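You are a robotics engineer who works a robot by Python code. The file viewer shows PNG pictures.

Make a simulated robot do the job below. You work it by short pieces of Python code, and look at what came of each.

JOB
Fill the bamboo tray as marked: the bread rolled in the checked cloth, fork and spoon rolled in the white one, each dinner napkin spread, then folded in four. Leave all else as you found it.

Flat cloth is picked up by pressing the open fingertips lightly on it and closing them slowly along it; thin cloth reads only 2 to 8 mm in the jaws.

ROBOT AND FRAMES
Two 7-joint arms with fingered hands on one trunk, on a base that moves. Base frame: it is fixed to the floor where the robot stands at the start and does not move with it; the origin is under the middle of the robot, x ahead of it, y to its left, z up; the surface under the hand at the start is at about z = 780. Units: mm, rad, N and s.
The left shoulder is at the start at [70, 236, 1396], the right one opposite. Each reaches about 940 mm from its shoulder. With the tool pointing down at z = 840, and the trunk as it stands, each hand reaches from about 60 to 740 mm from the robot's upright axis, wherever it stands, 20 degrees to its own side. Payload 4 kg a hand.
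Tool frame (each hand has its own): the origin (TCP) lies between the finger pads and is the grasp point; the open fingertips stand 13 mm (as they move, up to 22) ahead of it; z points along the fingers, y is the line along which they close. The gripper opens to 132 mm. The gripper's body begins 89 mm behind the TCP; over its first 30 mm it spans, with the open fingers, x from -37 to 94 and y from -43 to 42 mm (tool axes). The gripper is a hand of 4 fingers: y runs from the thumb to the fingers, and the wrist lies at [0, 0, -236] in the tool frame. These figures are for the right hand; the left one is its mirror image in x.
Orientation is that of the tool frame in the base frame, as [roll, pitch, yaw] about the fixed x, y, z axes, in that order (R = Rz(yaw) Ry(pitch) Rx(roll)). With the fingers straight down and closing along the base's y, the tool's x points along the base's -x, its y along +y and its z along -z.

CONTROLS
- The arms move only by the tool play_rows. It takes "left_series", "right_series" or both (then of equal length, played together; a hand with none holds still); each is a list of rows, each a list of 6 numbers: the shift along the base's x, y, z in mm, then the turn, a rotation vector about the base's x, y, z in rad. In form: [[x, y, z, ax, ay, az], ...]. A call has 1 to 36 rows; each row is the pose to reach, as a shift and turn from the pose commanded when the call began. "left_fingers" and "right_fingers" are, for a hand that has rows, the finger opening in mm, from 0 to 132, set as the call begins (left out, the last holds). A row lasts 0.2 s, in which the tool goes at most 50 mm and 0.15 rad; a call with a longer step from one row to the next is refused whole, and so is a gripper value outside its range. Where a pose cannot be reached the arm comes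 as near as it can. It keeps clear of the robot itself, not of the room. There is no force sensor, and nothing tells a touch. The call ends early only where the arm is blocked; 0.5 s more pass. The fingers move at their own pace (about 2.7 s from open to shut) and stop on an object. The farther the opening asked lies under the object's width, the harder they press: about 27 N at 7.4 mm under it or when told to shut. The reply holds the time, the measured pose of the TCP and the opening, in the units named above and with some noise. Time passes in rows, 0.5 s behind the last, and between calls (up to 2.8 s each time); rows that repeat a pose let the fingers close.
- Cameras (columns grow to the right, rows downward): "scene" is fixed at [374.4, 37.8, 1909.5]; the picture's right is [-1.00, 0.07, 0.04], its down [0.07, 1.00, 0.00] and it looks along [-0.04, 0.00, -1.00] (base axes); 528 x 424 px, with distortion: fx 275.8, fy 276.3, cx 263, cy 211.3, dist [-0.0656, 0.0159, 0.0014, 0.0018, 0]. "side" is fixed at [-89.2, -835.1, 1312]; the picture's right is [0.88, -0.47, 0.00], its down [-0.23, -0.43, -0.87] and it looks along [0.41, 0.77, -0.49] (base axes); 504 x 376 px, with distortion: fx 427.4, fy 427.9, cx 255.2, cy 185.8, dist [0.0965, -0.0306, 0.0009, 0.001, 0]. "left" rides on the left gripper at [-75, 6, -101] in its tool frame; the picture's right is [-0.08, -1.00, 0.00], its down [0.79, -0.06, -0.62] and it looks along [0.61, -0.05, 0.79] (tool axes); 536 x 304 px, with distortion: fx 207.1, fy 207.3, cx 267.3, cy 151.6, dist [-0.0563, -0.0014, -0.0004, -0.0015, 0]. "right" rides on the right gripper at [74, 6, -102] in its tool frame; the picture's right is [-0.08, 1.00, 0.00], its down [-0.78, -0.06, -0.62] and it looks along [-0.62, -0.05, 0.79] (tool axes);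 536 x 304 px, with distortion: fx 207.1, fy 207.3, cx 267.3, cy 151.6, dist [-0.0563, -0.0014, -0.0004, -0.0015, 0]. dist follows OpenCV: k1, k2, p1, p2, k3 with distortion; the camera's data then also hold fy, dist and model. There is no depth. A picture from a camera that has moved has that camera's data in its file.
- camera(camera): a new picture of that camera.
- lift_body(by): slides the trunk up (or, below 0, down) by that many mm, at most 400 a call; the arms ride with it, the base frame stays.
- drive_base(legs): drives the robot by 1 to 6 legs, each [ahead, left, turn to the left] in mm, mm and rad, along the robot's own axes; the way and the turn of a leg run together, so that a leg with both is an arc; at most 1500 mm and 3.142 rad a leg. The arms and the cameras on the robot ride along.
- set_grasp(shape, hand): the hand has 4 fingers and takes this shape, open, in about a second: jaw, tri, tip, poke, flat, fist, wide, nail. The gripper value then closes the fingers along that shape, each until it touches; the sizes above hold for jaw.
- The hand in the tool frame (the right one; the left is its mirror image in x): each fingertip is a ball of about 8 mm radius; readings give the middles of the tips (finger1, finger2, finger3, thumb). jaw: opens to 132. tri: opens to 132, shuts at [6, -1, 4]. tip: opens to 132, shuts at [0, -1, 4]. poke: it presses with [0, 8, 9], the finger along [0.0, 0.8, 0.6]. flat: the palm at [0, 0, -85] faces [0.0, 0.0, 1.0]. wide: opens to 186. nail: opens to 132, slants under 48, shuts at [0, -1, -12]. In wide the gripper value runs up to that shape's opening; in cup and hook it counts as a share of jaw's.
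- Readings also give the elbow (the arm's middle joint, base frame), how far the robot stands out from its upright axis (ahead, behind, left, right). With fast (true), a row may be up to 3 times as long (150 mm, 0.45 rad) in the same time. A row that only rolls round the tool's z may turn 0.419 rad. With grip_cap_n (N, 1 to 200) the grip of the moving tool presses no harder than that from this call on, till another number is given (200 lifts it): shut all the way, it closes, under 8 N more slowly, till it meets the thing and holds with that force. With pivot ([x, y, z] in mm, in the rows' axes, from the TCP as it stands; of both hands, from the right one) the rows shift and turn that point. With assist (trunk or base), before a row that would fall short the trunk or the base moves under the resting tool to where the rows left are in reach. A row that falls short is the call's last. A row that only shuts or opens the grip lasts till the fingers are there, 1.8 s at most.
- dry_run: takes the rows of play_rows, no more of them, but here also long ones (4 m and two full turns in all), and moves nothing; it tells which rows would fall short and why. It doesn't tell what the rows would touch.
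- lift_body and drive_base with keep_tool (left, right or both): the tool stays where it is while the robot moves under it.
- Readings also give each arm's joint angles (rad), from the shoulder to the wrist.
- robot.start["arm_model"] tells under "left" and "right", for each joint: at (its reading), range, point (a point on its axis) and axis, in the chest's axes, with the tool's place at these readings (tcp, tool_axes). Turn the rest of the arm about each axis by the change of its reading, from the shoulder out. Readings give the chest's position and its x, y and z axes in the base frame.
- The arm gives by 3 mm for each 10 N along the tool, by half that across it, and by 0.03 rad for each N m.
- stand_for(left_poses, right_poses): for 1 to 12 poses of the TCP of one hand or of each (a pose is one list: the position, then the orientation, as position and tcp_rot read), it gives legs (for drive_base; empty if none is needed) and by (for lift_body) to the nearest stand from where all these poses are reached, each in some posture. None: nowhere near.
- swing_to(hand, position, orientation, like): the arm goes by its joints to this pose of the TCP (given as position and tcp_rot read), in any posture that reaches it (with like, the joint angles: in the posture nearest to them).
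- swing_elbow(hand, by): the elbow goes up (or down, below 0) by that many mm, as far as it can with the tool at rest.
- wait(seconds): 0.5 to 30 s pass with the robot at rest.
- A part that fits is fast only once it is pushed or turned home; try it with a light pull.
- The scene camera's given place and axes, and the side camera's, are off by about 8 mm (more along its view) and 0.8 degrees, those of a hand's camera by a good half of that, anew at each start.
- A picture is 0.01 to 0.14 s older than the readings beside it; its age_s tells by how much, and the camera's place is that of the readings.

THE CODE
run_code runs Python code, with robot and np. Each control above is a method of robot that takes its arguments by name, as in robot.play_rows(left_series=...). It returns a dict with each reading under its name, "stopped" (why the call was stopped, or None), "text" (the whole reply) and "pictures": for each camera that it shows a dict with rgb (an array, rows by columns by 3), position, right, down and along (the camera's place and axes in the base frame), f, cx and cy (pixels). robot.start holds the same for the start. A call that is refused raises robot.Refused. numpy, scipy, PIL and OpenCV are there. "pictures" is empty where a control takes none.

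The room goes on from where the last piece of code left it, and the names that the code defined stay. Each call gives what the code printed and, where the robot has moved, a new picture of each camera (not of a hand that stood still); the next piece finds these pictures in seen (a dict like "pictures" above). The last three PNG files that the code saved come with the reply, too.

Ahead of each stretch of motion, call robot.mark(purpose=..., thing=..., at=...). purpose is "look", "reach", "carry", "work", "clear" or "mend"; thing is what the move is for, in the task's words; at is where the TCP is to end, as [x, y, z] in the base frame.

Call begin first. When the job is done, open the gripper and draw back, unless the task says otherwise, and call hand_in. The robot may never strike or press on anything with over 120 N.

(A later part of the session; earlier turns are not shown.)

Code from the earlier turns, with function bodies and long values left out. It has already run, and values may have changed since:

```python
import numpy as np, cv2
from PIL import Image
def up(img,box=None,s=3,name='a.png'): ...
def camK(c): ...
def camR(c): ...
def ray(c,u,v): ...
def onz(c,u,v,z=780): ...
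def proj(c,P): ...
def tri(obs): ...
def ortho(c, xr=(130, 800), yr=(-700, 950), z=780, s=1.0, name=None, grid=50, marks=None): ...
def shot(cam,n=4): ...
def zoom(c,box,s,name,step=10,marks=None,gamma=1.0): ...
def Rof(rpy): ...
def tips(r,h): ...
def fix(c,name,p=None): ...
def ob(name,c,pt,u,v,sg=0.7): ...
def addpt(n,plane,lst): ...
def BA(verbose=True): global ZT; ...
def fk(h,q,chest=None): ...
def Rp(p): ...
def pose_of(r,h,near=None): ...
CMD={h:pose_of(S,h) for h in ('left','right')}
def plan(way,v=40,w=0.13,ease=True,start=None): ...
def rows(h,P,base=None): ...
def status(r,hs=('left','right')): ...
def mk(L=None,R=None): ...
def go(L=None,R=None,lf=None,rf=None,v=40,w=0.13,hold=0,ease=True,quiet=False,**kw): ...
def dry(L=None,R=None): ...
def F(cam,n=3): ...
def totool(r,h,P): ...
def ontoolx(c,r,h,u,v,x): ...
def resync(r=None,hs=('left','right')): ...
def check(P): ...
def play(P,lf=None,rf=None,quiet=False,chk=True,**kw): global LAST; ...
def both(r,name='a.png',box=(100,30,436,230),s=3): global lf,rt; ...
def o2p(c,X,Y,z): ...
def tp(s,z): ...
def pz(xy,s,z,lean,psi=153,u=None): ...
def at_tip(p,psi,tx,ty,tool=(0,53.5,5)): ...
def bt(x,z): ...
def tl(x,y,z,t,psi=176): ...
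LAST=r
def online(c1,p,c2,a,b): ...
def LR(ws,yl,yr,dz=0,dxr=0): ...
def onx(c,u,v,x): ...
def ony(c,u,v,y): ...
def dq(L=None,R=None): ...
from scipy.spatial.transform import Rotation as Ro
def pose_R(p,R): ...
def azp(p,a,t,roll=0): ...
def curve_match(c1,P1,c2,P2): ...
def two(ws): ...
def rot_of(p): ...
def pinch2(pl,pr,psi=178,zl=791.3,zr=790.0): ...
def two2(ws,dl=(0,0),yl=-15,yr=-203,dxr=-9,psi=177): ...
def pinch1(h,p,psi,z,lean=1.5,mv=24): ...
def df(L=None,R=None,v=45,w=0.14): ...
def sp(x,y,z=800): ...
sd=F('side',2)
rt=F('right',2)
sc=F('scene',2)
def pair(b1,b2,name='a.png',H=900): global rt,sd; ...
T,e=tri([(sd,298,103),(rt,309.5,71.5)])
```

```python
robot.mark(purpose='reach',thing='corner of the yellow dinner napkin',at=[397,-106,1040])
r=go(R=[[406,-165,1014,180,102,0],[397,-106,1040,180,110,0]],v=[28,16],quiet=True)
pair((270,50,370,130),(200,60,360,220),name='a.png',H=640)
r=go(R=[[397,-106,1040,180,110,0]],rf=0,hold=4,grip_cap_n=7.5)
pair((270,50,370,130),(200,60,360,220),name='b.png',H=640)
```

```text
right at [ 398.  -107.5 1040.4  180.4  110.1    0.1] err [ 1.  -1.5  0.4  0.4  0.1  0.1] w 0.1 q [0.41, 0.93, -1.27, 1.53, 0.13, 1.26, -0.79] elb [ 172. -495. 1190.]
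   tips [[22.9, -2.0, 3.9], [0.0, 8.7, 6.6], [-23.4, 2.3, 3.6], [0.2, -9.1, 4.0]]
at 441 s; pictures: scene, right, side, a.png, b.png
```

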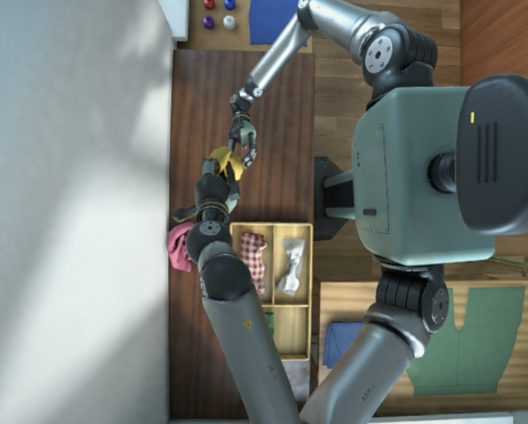

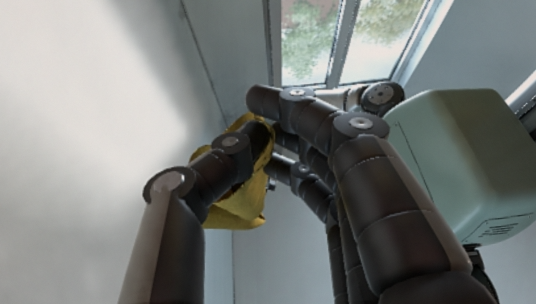

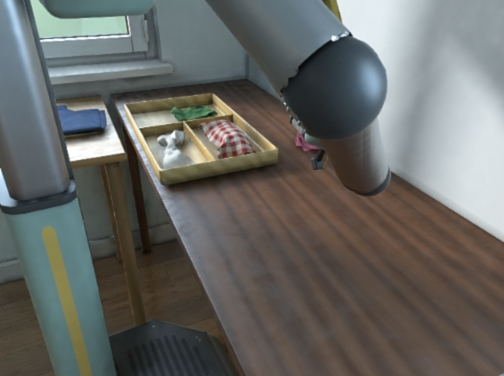

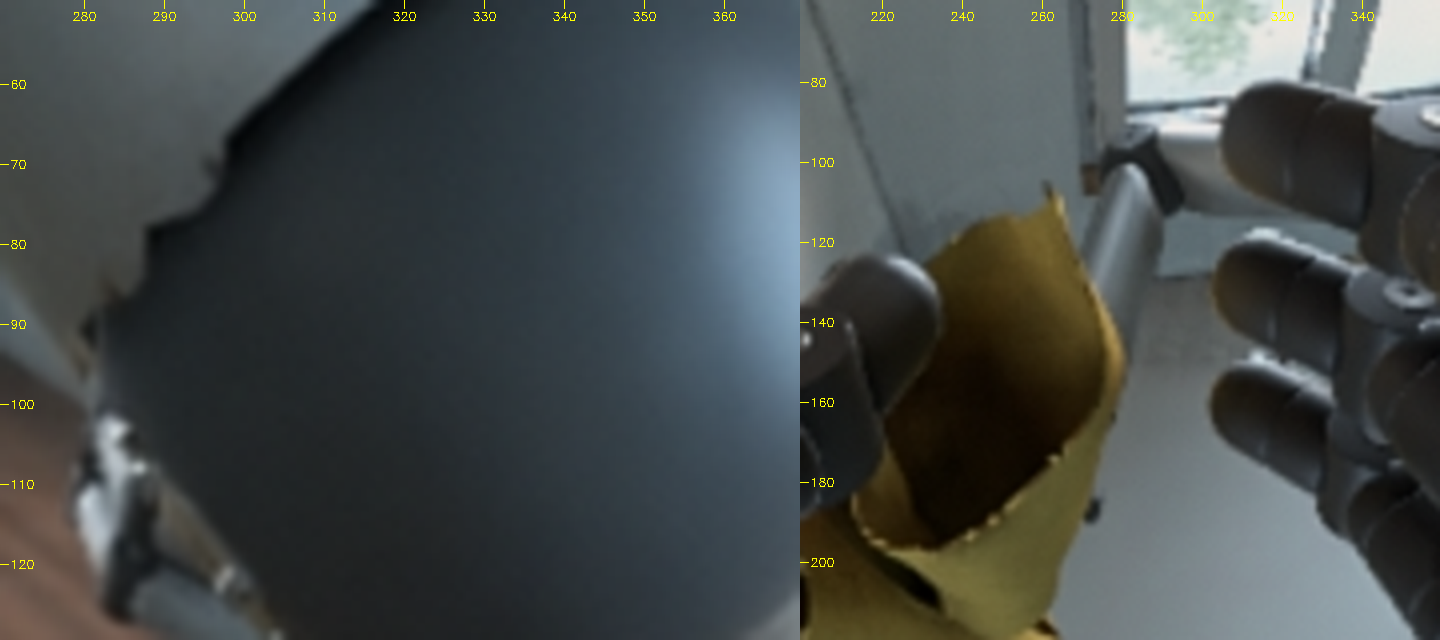

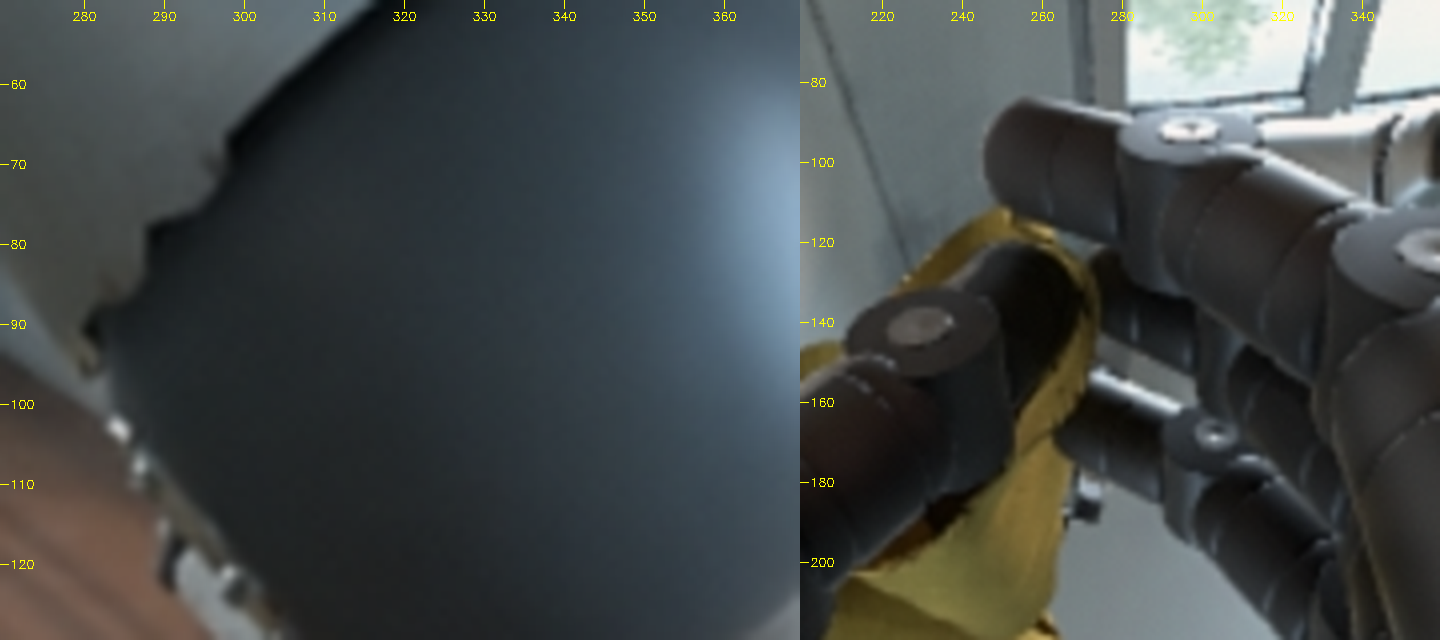

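```python
L1=[[450,-15,1245,130,-48,0],[450,15,1165,158,-60,0]]; R1=[[420,-160,1120,180,85,0],[445,-185,1225,180,55,0]]
L2=[[450,22,1145,164,-65,0],[450,40,1070,180,-84,0]]; R2=[[448,-185,1245,180,50,0],[450,-180,1290,180,36,0]]
print(df(L=L1+L2,R=R1+R2))
robot.mark(purpose='work',thing='yellow dinner napkin (spread it)',at=[450,-180,1290])
r=go(L=L1,R=R1,v=32,quiet=True)
r=go(L=L2,R=R2,v=[7,24],lf=42)
sd=F('side',2); lf=F('left',2); rt=F('right',2)
zoom(sd,(260,0,440,180),5,'a.png',step=20); zoom(lf,(0,0,536,304),2,'b.png',step=40)
```

```text
('OK', 12)
left at [ 450.6   42.3 1070.   179.7  -83.9    0.1] err [ 0.6  2.3  0.  -0.3  0.1  0.1] w 41.5 q [1.18, 0.98, -1.95, 1.81, 0.17, 0.7, -0.6] elb [ 266.  507. 1302.]
   tips [[-23.1, 28.5, 5.3], [0.1, 29.8, 4.6], [23.2, 28.3, 5.4], [0.1, -31.1, 3.7]]
right at [ 449.3 -180.4 1290.7  180.1   35.9   -0.2] err [-0.7 -0.4  0.7  0.1 -0.1 -0.2] w 0.1 q [1.68, 1.13, -1.17, 2.06, -1.41, 0.61, -0.43] elb [ 242. -535. 1426.]
   tips [[22.8, -2.8, 2.9], [0.1, 9.1, 6.7], [-23.2, 1.1, 3.9], [0.7, -8.2, 3.6]]
at 453 s; pictures: scene, right, left, side, a.png, b.png
```

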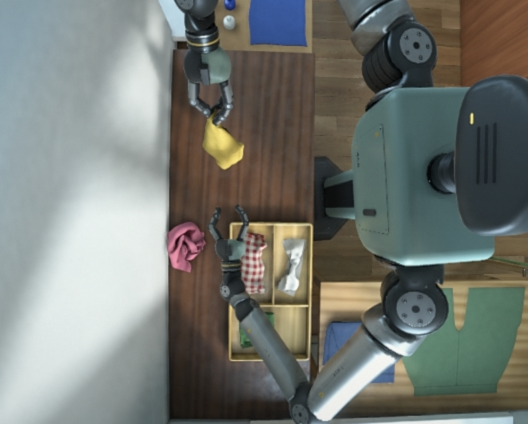

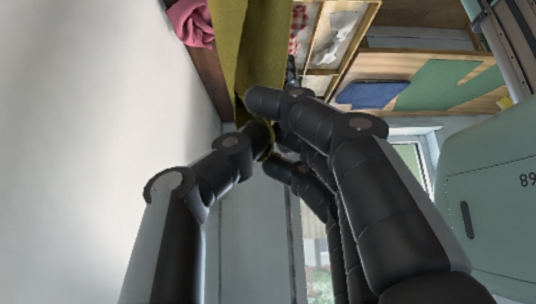

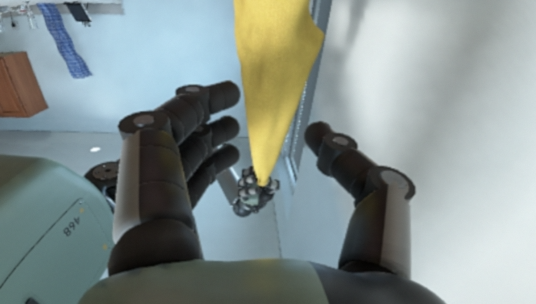

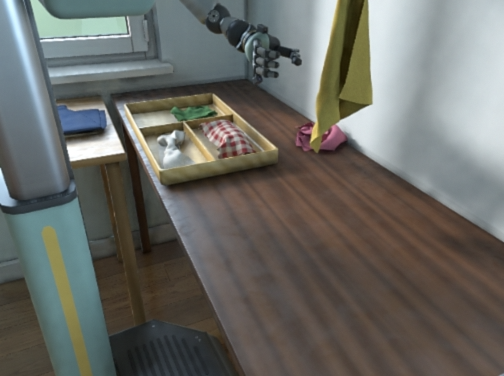

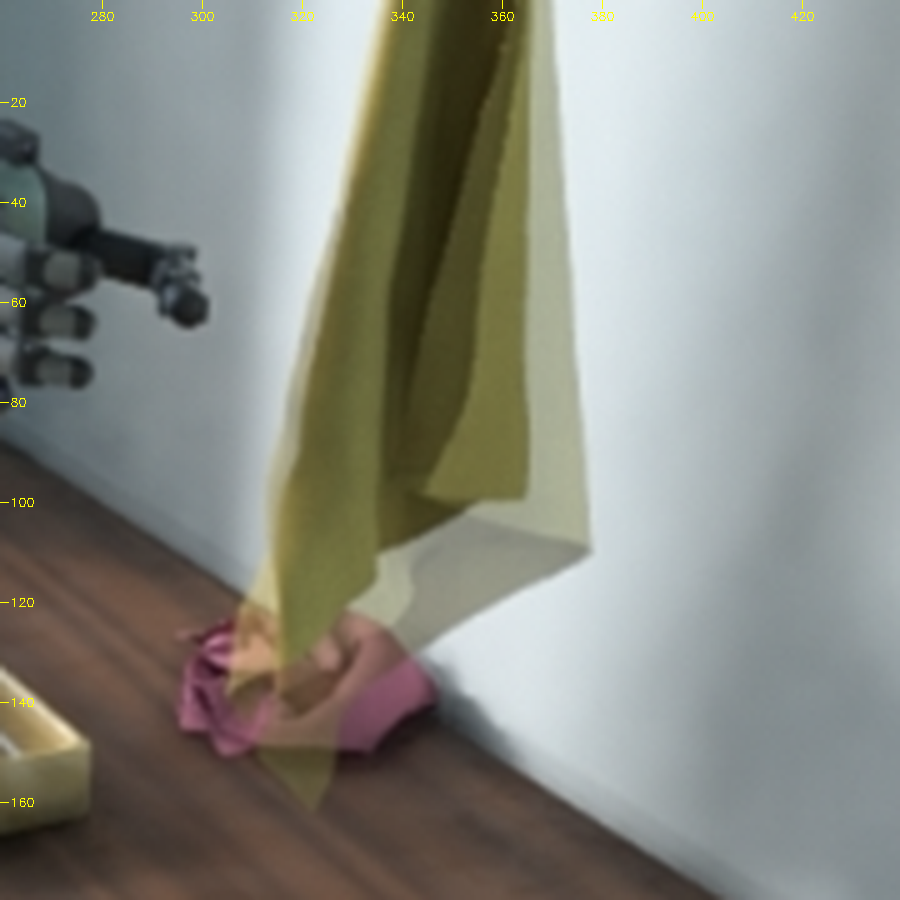

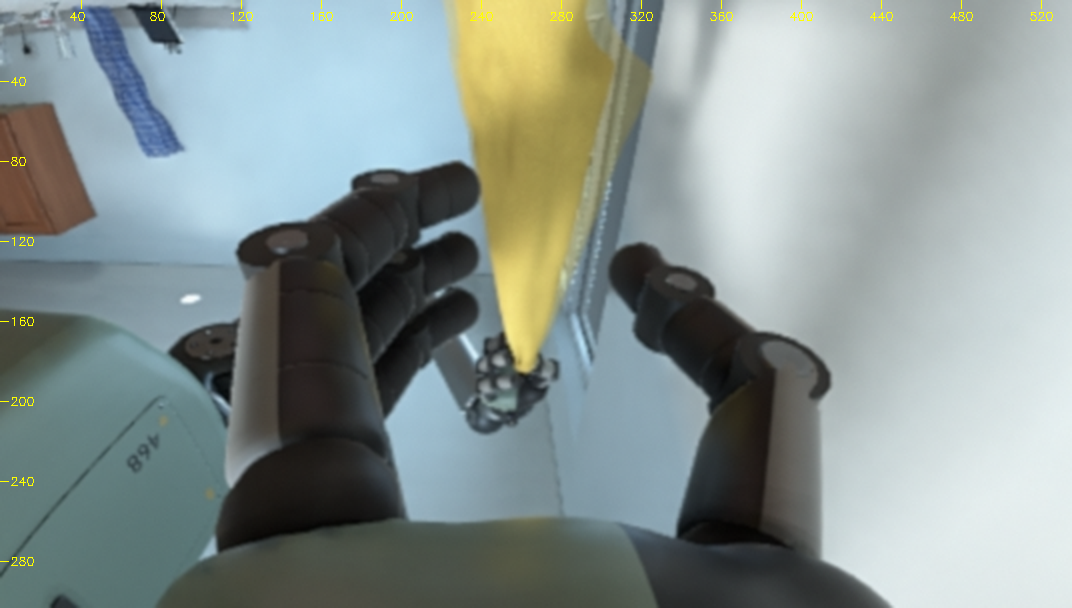

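```python
def trio(b1=(290,0,400,175),b2=(200,0,350,200),name='a.png',H=900):
    global sd,lf,sc,rt
    sd=F('side',1); lf=F('left',1); sc=F('scene',1); rt=F('right',1)
    a=zoom(sd,b1,H/(b1[3]-b1[1]),None,step=10); b=zoom(lf,b2,H/(b2[3]-b2[1]),None,step=20)
    h=min(a.shape[0],b.shape[0]); Image.fromarray(np.hstack([a[:h],b[:h]])).save(name)
trio()
zoom(sc,(190,100,260,185),10,'b.png',step=10)
zoom(rt,(150,0,390,180),4,'c.png',step=20)
```

```text
at 456 s; pictures: a.png, b.png, c.png
```

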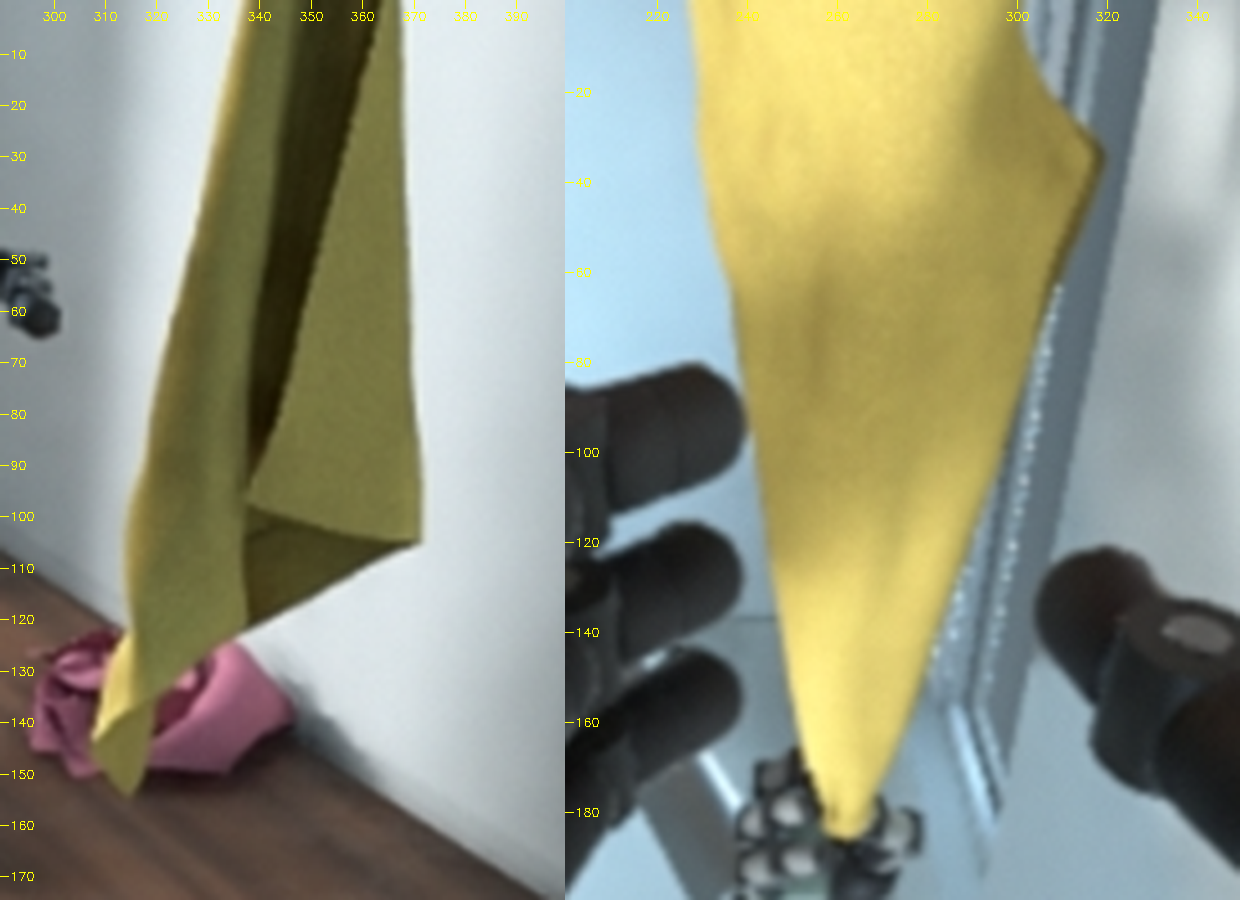

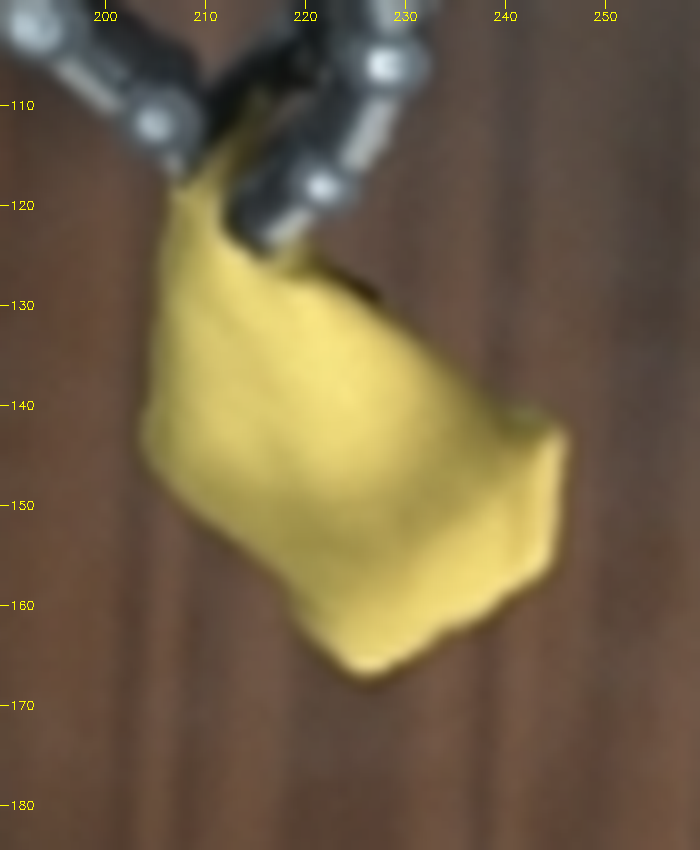

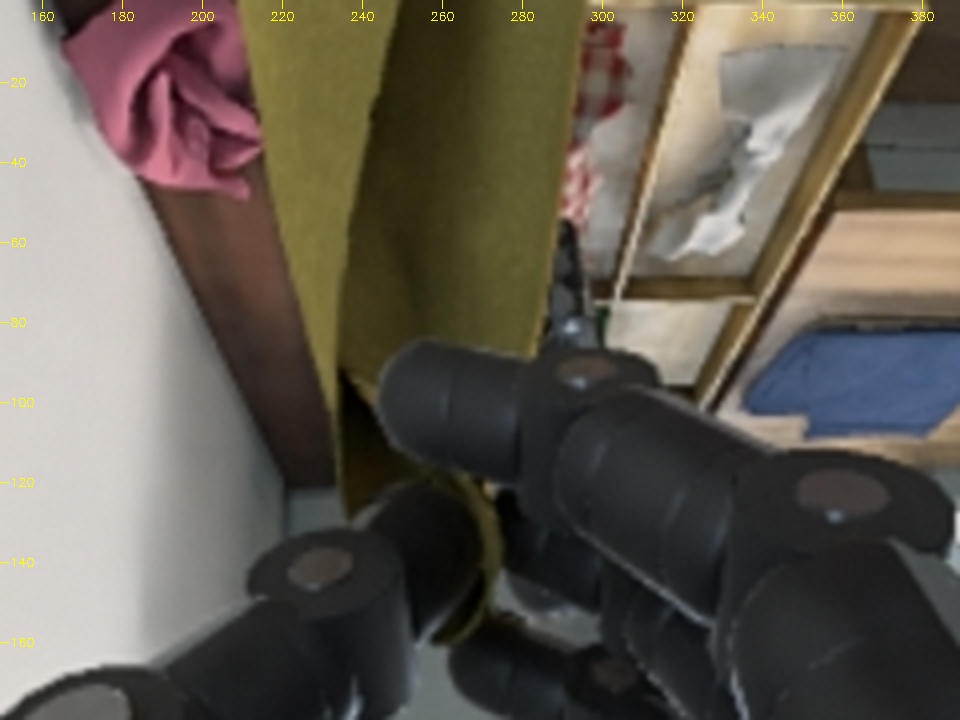

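```python
Pn=tips(LAST,'right')[[1,3]].mean(0); print('pinch',np.round(Pn))
print('far fold',tri([(sd,371.5,105),(lf,319,33),(sc,204,145)]))
print('near fold',tri([(sd,337,121),(sc,245.5,142)]))
print('tip',tri([(sd,314.5,154),(sc,226,166.5)]))
print('other',tri([(sd,307,143),(sc,244,156)]))
d=ray(sd,337,97); d=d[1] if isinstance(d,tuple) else d
for s in range(800,1000,20):
    p=np.array(sd['position'])+s*np.array(d)/np.linalg.norm(d); print(s,np.round(p),round(np.linalg.norm(p-Pn)),np.round(proj(rt,p[None])[0]))
print(curve_match(rt,[(248,0),(243,25),(238,55),(234,90)],sd,[(363,0),(357,25),(350,52),(344,78),(337,97)]))
```

```text
pinch [ 449. -178. 1286.]
far fold (array([ 522.8, -178.6, 1014.8]), [6.620840105239983, 4.859132102357639, 3.039906256333853])
near fold (array([ 403.1, -193.1, 1009.6]), [22.205254999503534, 22.20525499950345])
tip (array([ 454.4, -113.8,  897.7]), [10.788658426424412, 10.78865842642442])
other (array([ 394.9, -145.8,  948.5]), [1.0489185976470867, 1.0489185976470756])
800 [ 390. -237. 1074.] 228 [ 324. -155.]
820 [ 402. -222. 1068.] 228 [ 308. -141.]
840 [ 414. -207. 1062.] 229 [ 292. -123.]
860 [ 426. -192. 1056.] 232 [ 279. -106.]
880 [ 438. -177. 1050.] 237 [267. -90.]
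900 [ 450. -162. 1044.] 243 [257. -75.]
920 [ 462. -147. 1038.] 251 [248. -61.]
940 [ 474. -133. 1032.] 260 [240. -49.]
960 [ 486. -118. 1026.] 270 [233. -38.]
980 [ 498. -103. 1020.] 281 [226. -29.]
[(array([ 457., -193., 1201.]), 0.1), (array([ 460., -193., 1222.]), 0.1), (array([ 471., -174., 1223.]), 5.2), (array([ 484., -149., 1226.]), 13.9)]
at 456 s; pictures: none, as the robot has not moved
```

```python
def standoff(c,az,t,d):
    a=az+90; R=Ro.from_euler('z',a,degrees=True).as_matrix()@Rp([0,0,0,180,-t,0])
    return pose_R(np.array(c)-d*R[:,2],R)
for rho,t,P in [(-45,40,(520,-60,1290)),(-45,50,(520,-60,1290)),(-30,40,(520,-60,1290)),(-30,36,(540,-20,1280)),(-45,40,(560,-20,1270))]:
    Rt=azp(P,rho,t); c=np.array(P)+[-7,8,-236]
    out=[]
    for az in (rho+25,rho+10):
        out.append(df(L=[standoff(c,-65,84,170),standoff(c,az,84,110),standoff(c,az,84,0)],R=[azp((np.array(P)+CMD['right'][:3])/2,rho/2,t),Rt,Rt]))
    print(rho,t,P,out)
```

```text
-45 40 (520, -60, 1290) [('OK', 21), ('OK', 18)]
-45 50 (520, -60, 1290) [('OK', 21), ('OK', 18)]
-30 40 (520, -60, 1290) [('OK', 25), ('OK', 21)]
-30 36 (540, -20, 1280) [('OK', 25), ('OK', 21)]
-45 40 (560, -20, 1270) [('OK', 21), ('OK', 18)]
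at 456 s; pictures: scene, side
```

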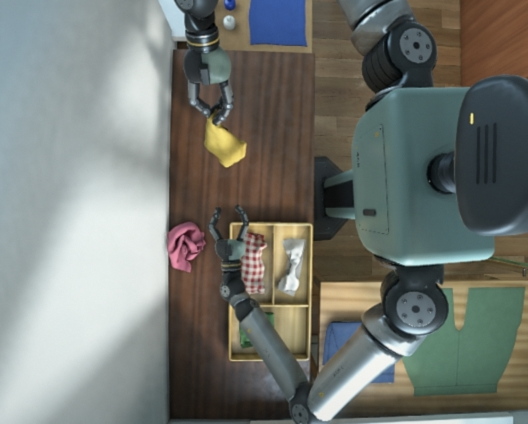

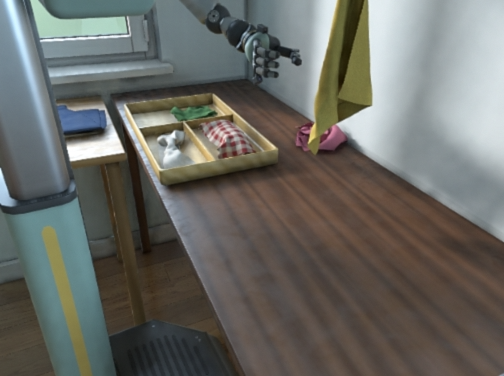

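```python
P=np.array([520,-80,1290]); Rt=azp(P,-60,42); c=P+[-5,10,-236]
Lw=[standoff(c,-40,84,135)]
print(Rt,Lw,df(L=Lw,R=[Rt]))
robot.mark(purpose='reach',thing='side corner of the yellow dinner napkin',at=[515,-70,1054])
r=go(L=Lw,R=[Rt],v=16,w=0.09)
```

```text
[np.int64(520), np.int64(-80), np.int64(1290), np.float64(120.0), np.float64(21.0), np.float64(-36.37)] [[np.float64(412.15052384655235), np.float64(16.300957507134356), np.float64(1068.1113425411331), np.float64(230.0), np.float64(-53.99), np.float64(-64.35)]] ('OK', 11)
left at [ 412.9   17.5 1067.9  230.3  -53.4  -64.3] err [ 0.7  1.2 -0.2  0.3  0.5  0.1] w 41.5 q [0.64, 0.87, -1.96, 2.27, 1.01, -0.26, -1.15] elb [ 207.  484. 1192.]
   tips [[-23.1, 28.5, 5.3], [0.1, 29.8, 4.6], [23.2, 28.3, 5.4], [0.1, -31.1, 3.7]]
right at [ 518.6  -79.1 1291.1  120.3   20.8  -36.4] err [-1.4  0.9  1.1  0.3 -0.2 -0. ] w 0.1 q [1.98, 0.8, -1.5, 2.33, -1.26, -0.18, 1.05] elb [ 312. -465. 1504.]
   tips [[22.8, -2.8, 2.9], [0.1, 9.1, 6.7], [-23.2, 1.1, 3.9], [0.7, -8.2, 3.6]]
at 461 s; pictures: scene, right, left, side
```

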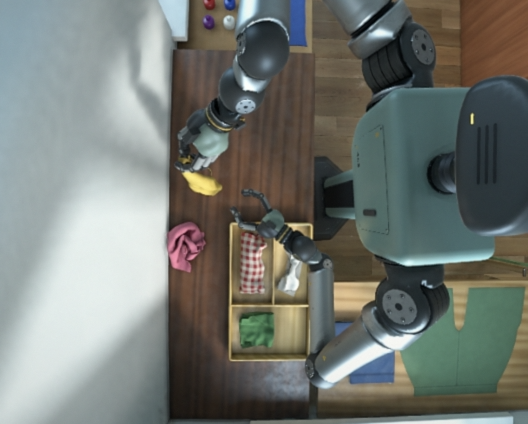

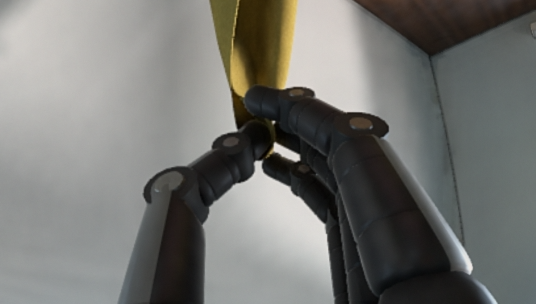

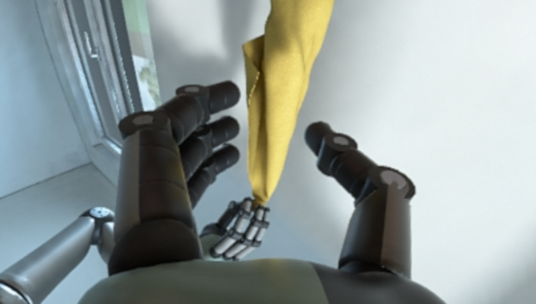

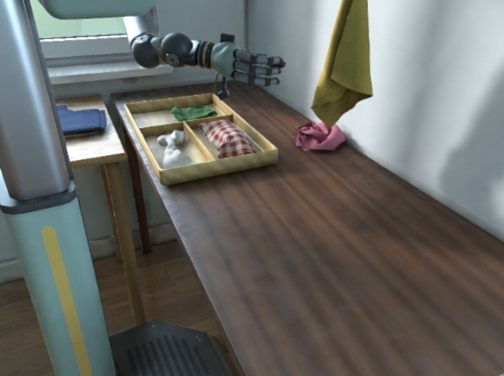

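```python
trio((280,0,400,150),(170,0,370,200))
zoom(sc,(160,130,250,230),9,'b.png',step=10)
```

```text
at 462 s; pictures: a.png, b.png
```

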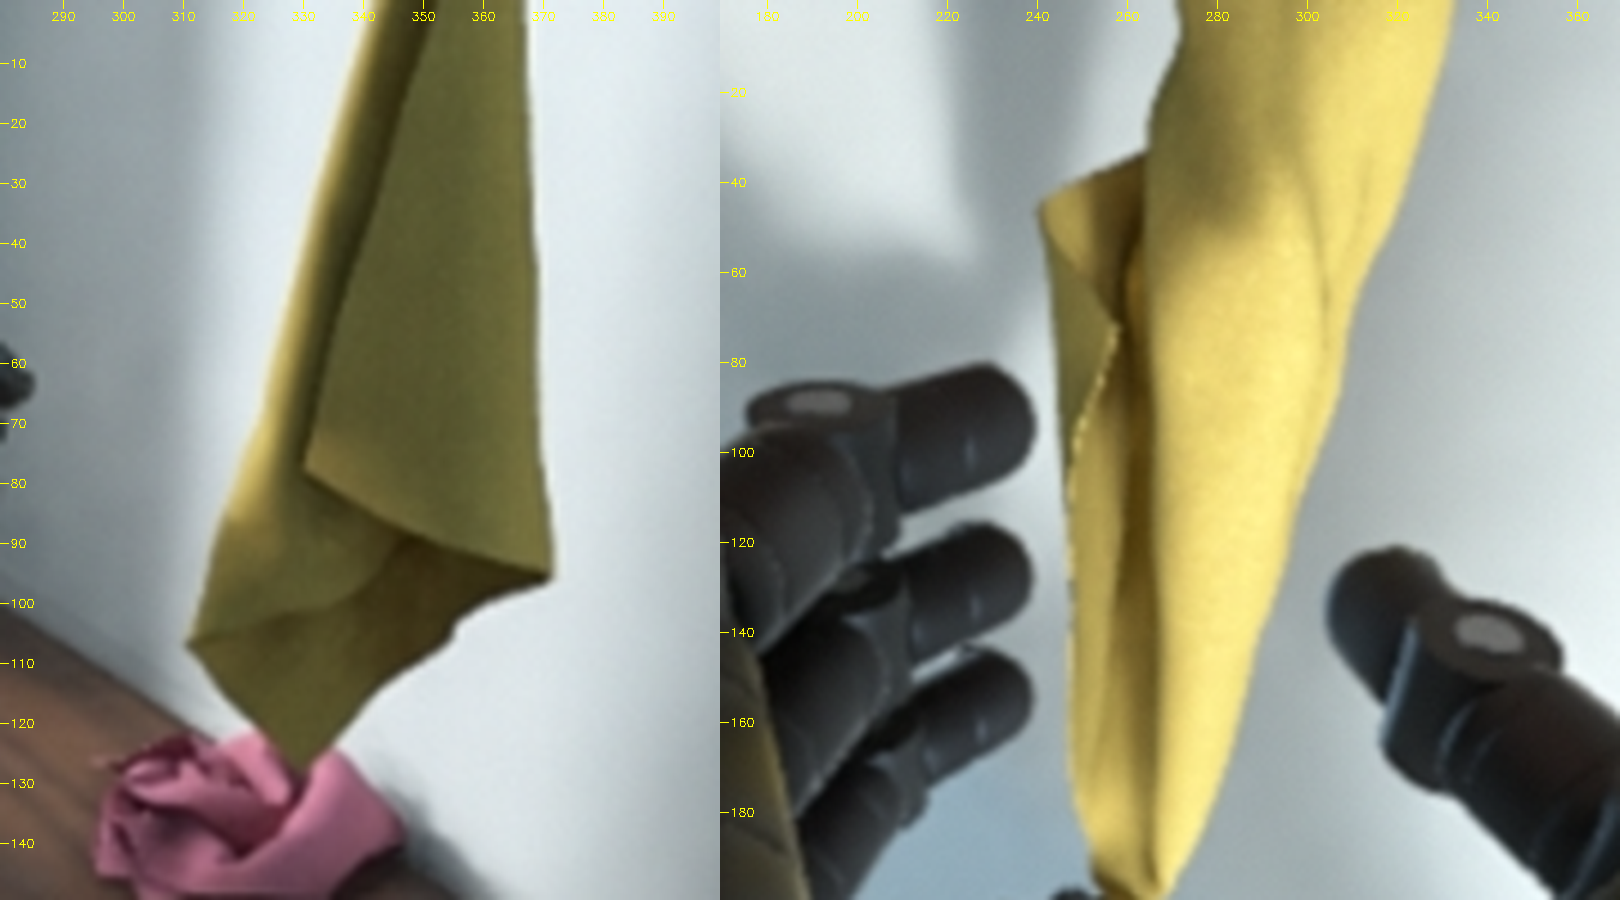

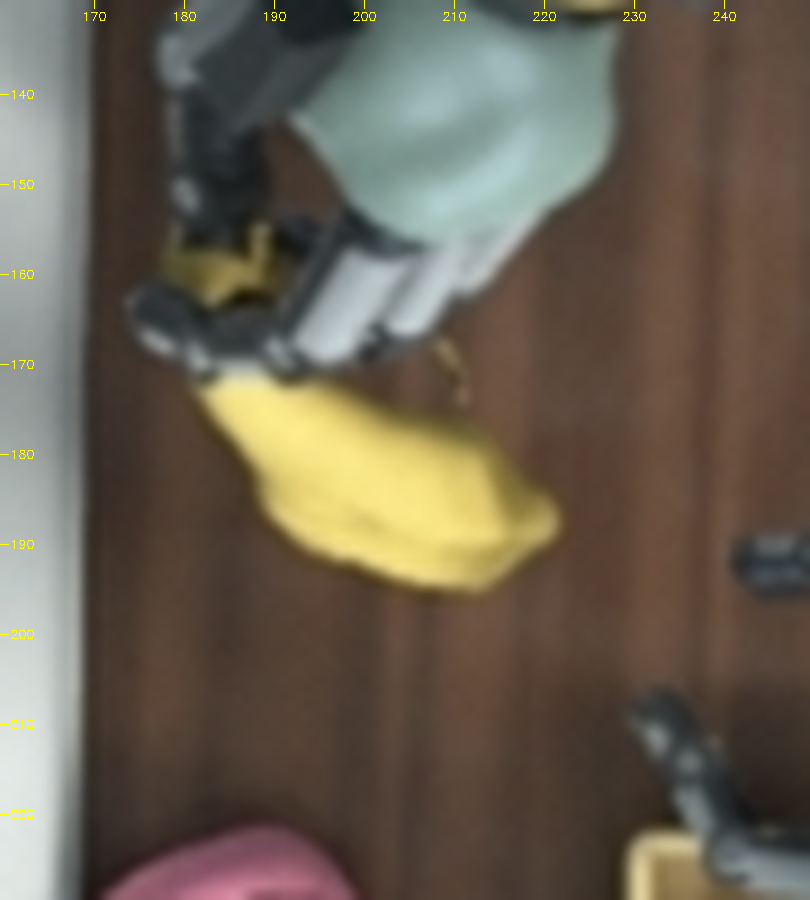

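```python
Pn=tips(LAST,'right')[[1,3]].mean(0)
C,e=tri([(sd,330,77.5),(lf,258,72),(sc,211,174)]); print(np.round(C),np.round(e,1),np.linalg.norm(C-Pn))
C2,e=tri([(sd,330,77.5),(lf,258,72)]); print(np.round(C2),np.round(e,1))
print('side hem',curve_match(lf,[(255,83),(250,95),(247,110),(247,130)],sd,[(330,77.5),(333,62),(337,48),(342,32),(347,15),(352,0)]))
print('bottom hem',curve_match(sd,[(336,82),(345,87),(358,92),(371,95)],lf,[(258,72),(252,64),(246,55),(240.5,45)]))
print('near fold',tri([(sd,310.5,107),(sc,221.5,187)]))
print('fold silhouette',curve_match(lf,[(265,40),(264,60),(265,80),(266,100)],sd,[(312,105),(318,88),(324,75),(328,60),(332,45),(337,28)]))
```

```text
[ 498.  -73. 1054.] [1.3 1.6 1.6] 234.2409766397344
[ 499.  -71. 1054.] [0.8 0.8]
side hem [(array([ 498.,  -74., 1065.]), 0.0), (array([ 496.,  -79., 1080.]), 0.2), (array([ 496.,  -83., 1100.]), 0.3), (array([ 501.,  -87., 1130.]), 0.1)]
bottom hem [(array([ 504.,  -86., 1047.]), 0.1), (array([ 514., -106., 1040.]), 0.0), (array([ 530., -131., 1033.]), 0.1), (array([ 548., -152., 1032.]), 2.5)]
near fold (array([475.3, -38.1, 981.1]), [0.060990504918531814, 0.060990504918405165])
fold silhouette [(array([ 481.,  -50., 1019.]), 0.0), (array([ 486.,  -53., 1037.]), 0.2), (array([ 493.,  -56., 1058.]), 0.0), (array([ 498.,  -57., 1080.]), 0.0)]
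at 462 s; pictures: none, as the robot has not moved
```

```python
def bythumb(th,az,t,op):
    R=Ro.from_euler('z',az+90,degrees=True).as_matrix()@Rp([0,0,0,180,-t,0])
    return pose_R(np.array(th,float)-R@np.array([0,-(op/2+10),3.7]),R)
Lw=[bythumb((484,-60,1098),-22,86,36)]
print(df(L=Lw+[bythumb((512,-85,1092),-20,88,36),bythumb((512,-84,1066),-20,88,36)]))
r=go(L=Lw,v=20,lf=36)
trio((280,0,400,150),(190,40,370,220))
zoom(sc,(170,140,250,220),10,'b.png',step=10)
```

```text
('OK', 6)
left at [ 471.4  -85.  1098.1  248.2  -32.2  -79.6] err [ 1.3 -0.4 -0.2  0.2  0.1  0.1] w 36.3 q [0.34, 0.31, -1.56, 2.04, 1.21, -0.45, -1.59] elb [ 185.  312. 1076.]
   tips [[-23.0, 25.6, 6.1], [-0.3, 27.0, 5.1], [22.5, 25.2, 5.3], [-1.1, -27.7, 3.8]]
at 464 s; pictures: scene, left, side, a.png, b.png
```

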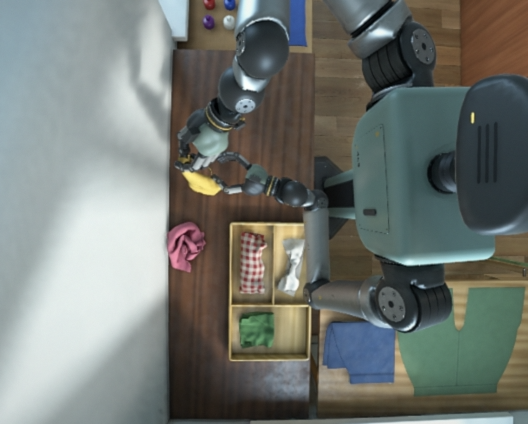

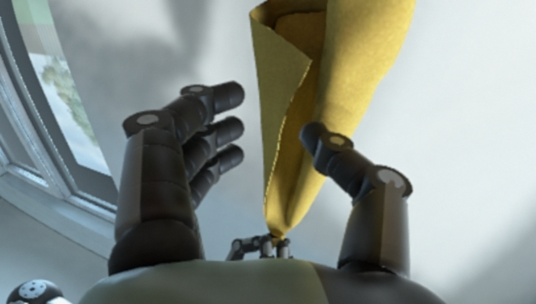

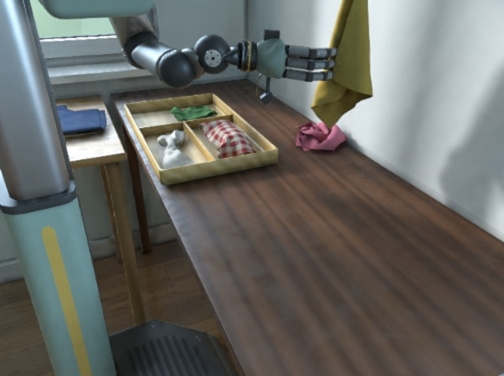

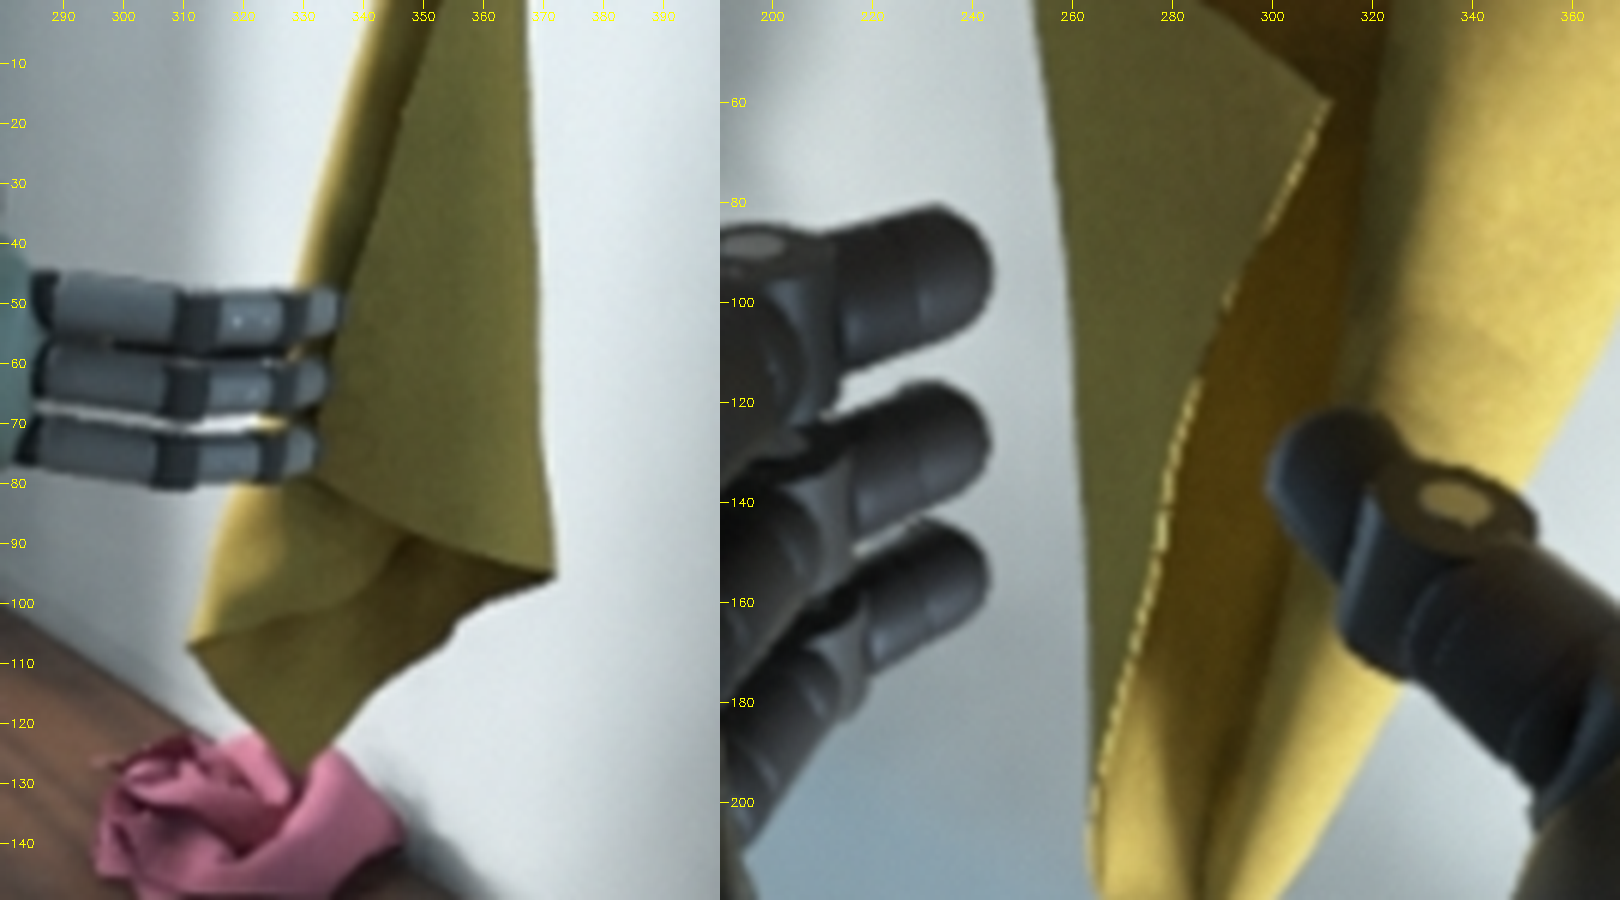

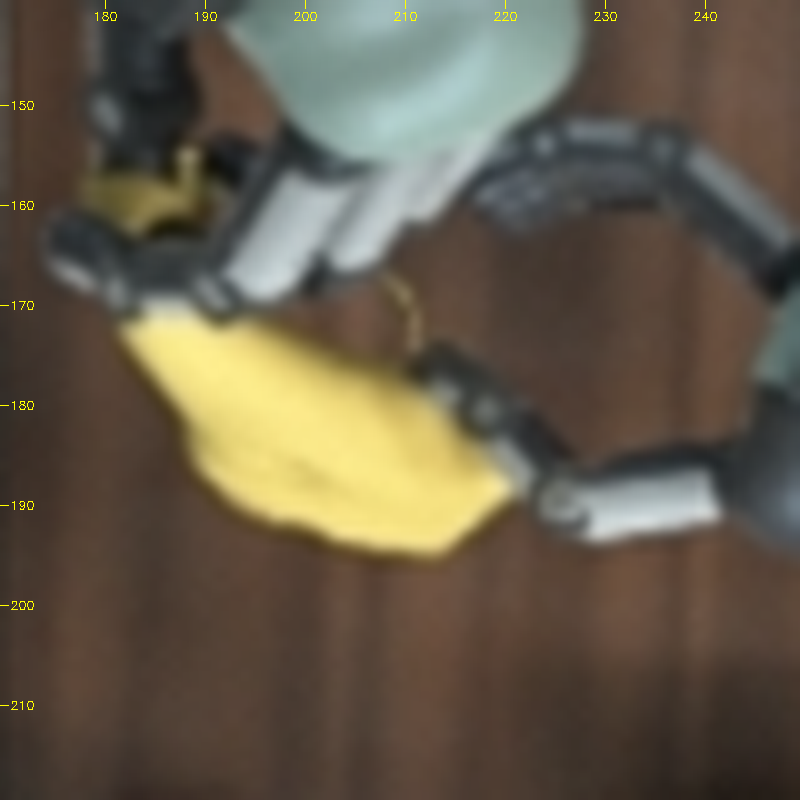

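```python
print(tri([(sd,330,78),(lf,312,59.5)]))
r=go(L=[bythumb((501,-71,1095),-21,87,36),bythumb((511,-81,1083),-20,88,36),bythumb((511,-82,1066),-20,88,36)],v=10)
trio((280,20,400,150),(200,30,380,210))
```

```text
(array([ 496.4,  -74. , 1054.4]), [0.17813865303274046, 0.17813865303260187])
left at [ 498.9 -107.  1065.6  249.9  -30.2  -82.3] err [ 1.   0.  -0.5 -0.1 -0.1  0.4] w 36.3 q [0.34, 0.23, -1.53, 1.82, 1.17, -0.38, -1.46] elb [ 190.  283. 1074.]
   tips [[-23.0, 25.6, 6.1], [-0.3, 27.0, 5.1], [22.5, 25.2, 5.3], [-1.1, -27.7, 3.8]]
at 467 s; pictures: scene, left, side, a.png
```

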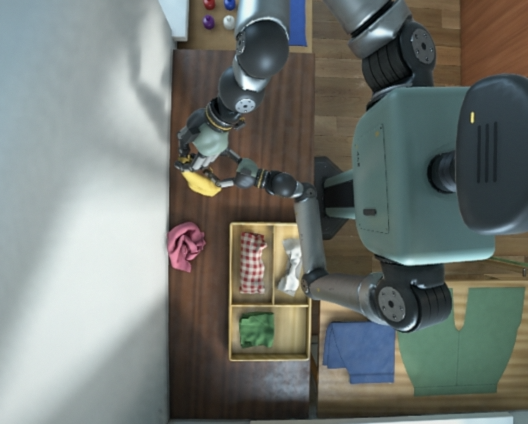

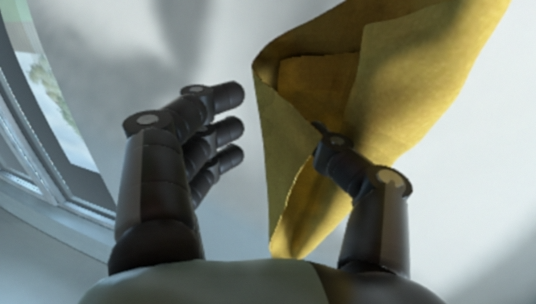

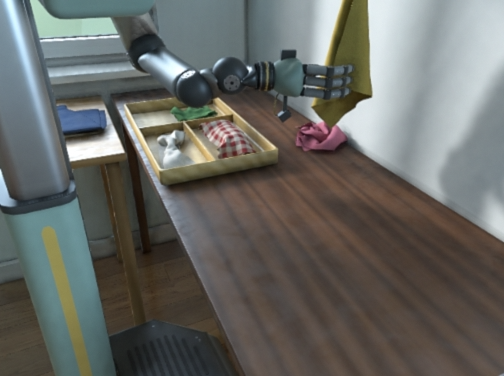

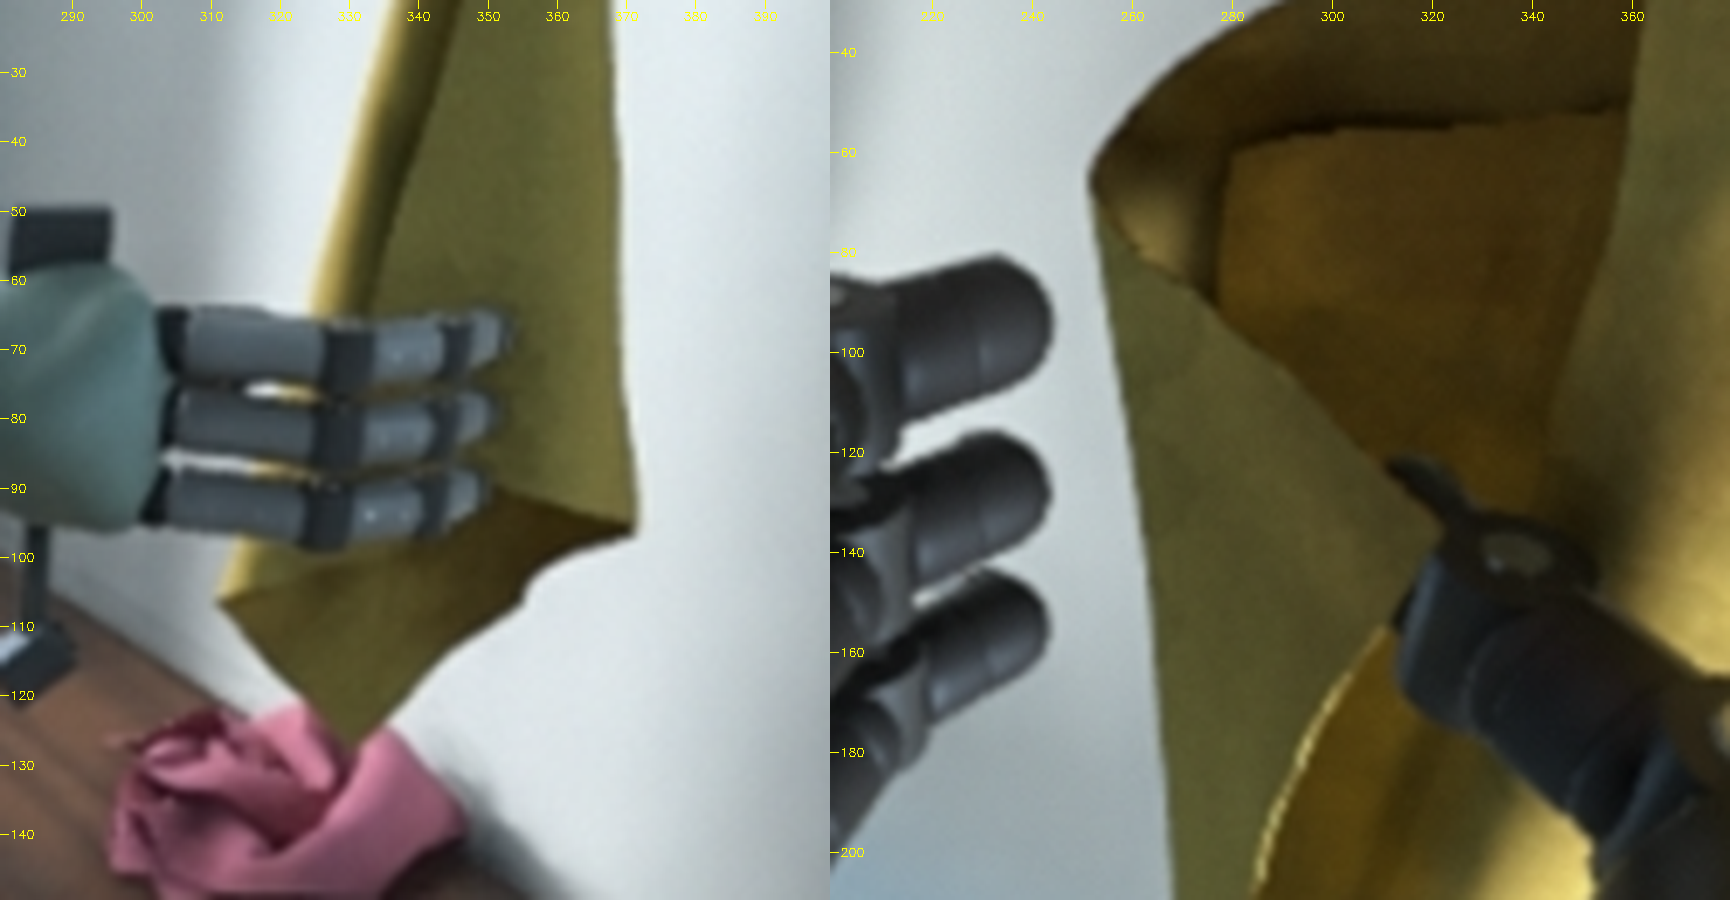

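```python
r=go(L=[bythumb((513,-77,1066),-20,88,36)],lf=0,hold=4,grip_cap_n=7.5)
trio((280,20,400,150),(200,30,380,210))
```

```text
left at [ 500.4 -101.2 1067.1  249.9  -30.2  -82.3] err [ 0.5  0.8  1.  -0.1 -0.1  0.4] w 0.3 q [0.34, 0.24, -1.53, 1.83, 1.16, -0.38, -1.46] elb [ 184.  291. 1071.]
   tips [[-22.6, 6.5, 4.7], [-0.1, 8.4, 5.9], [22.4, 5.5, 5.9], [-0.4, -9.3, 4.1]]
at 471 s; pictures: scene, left, side, a.png
```

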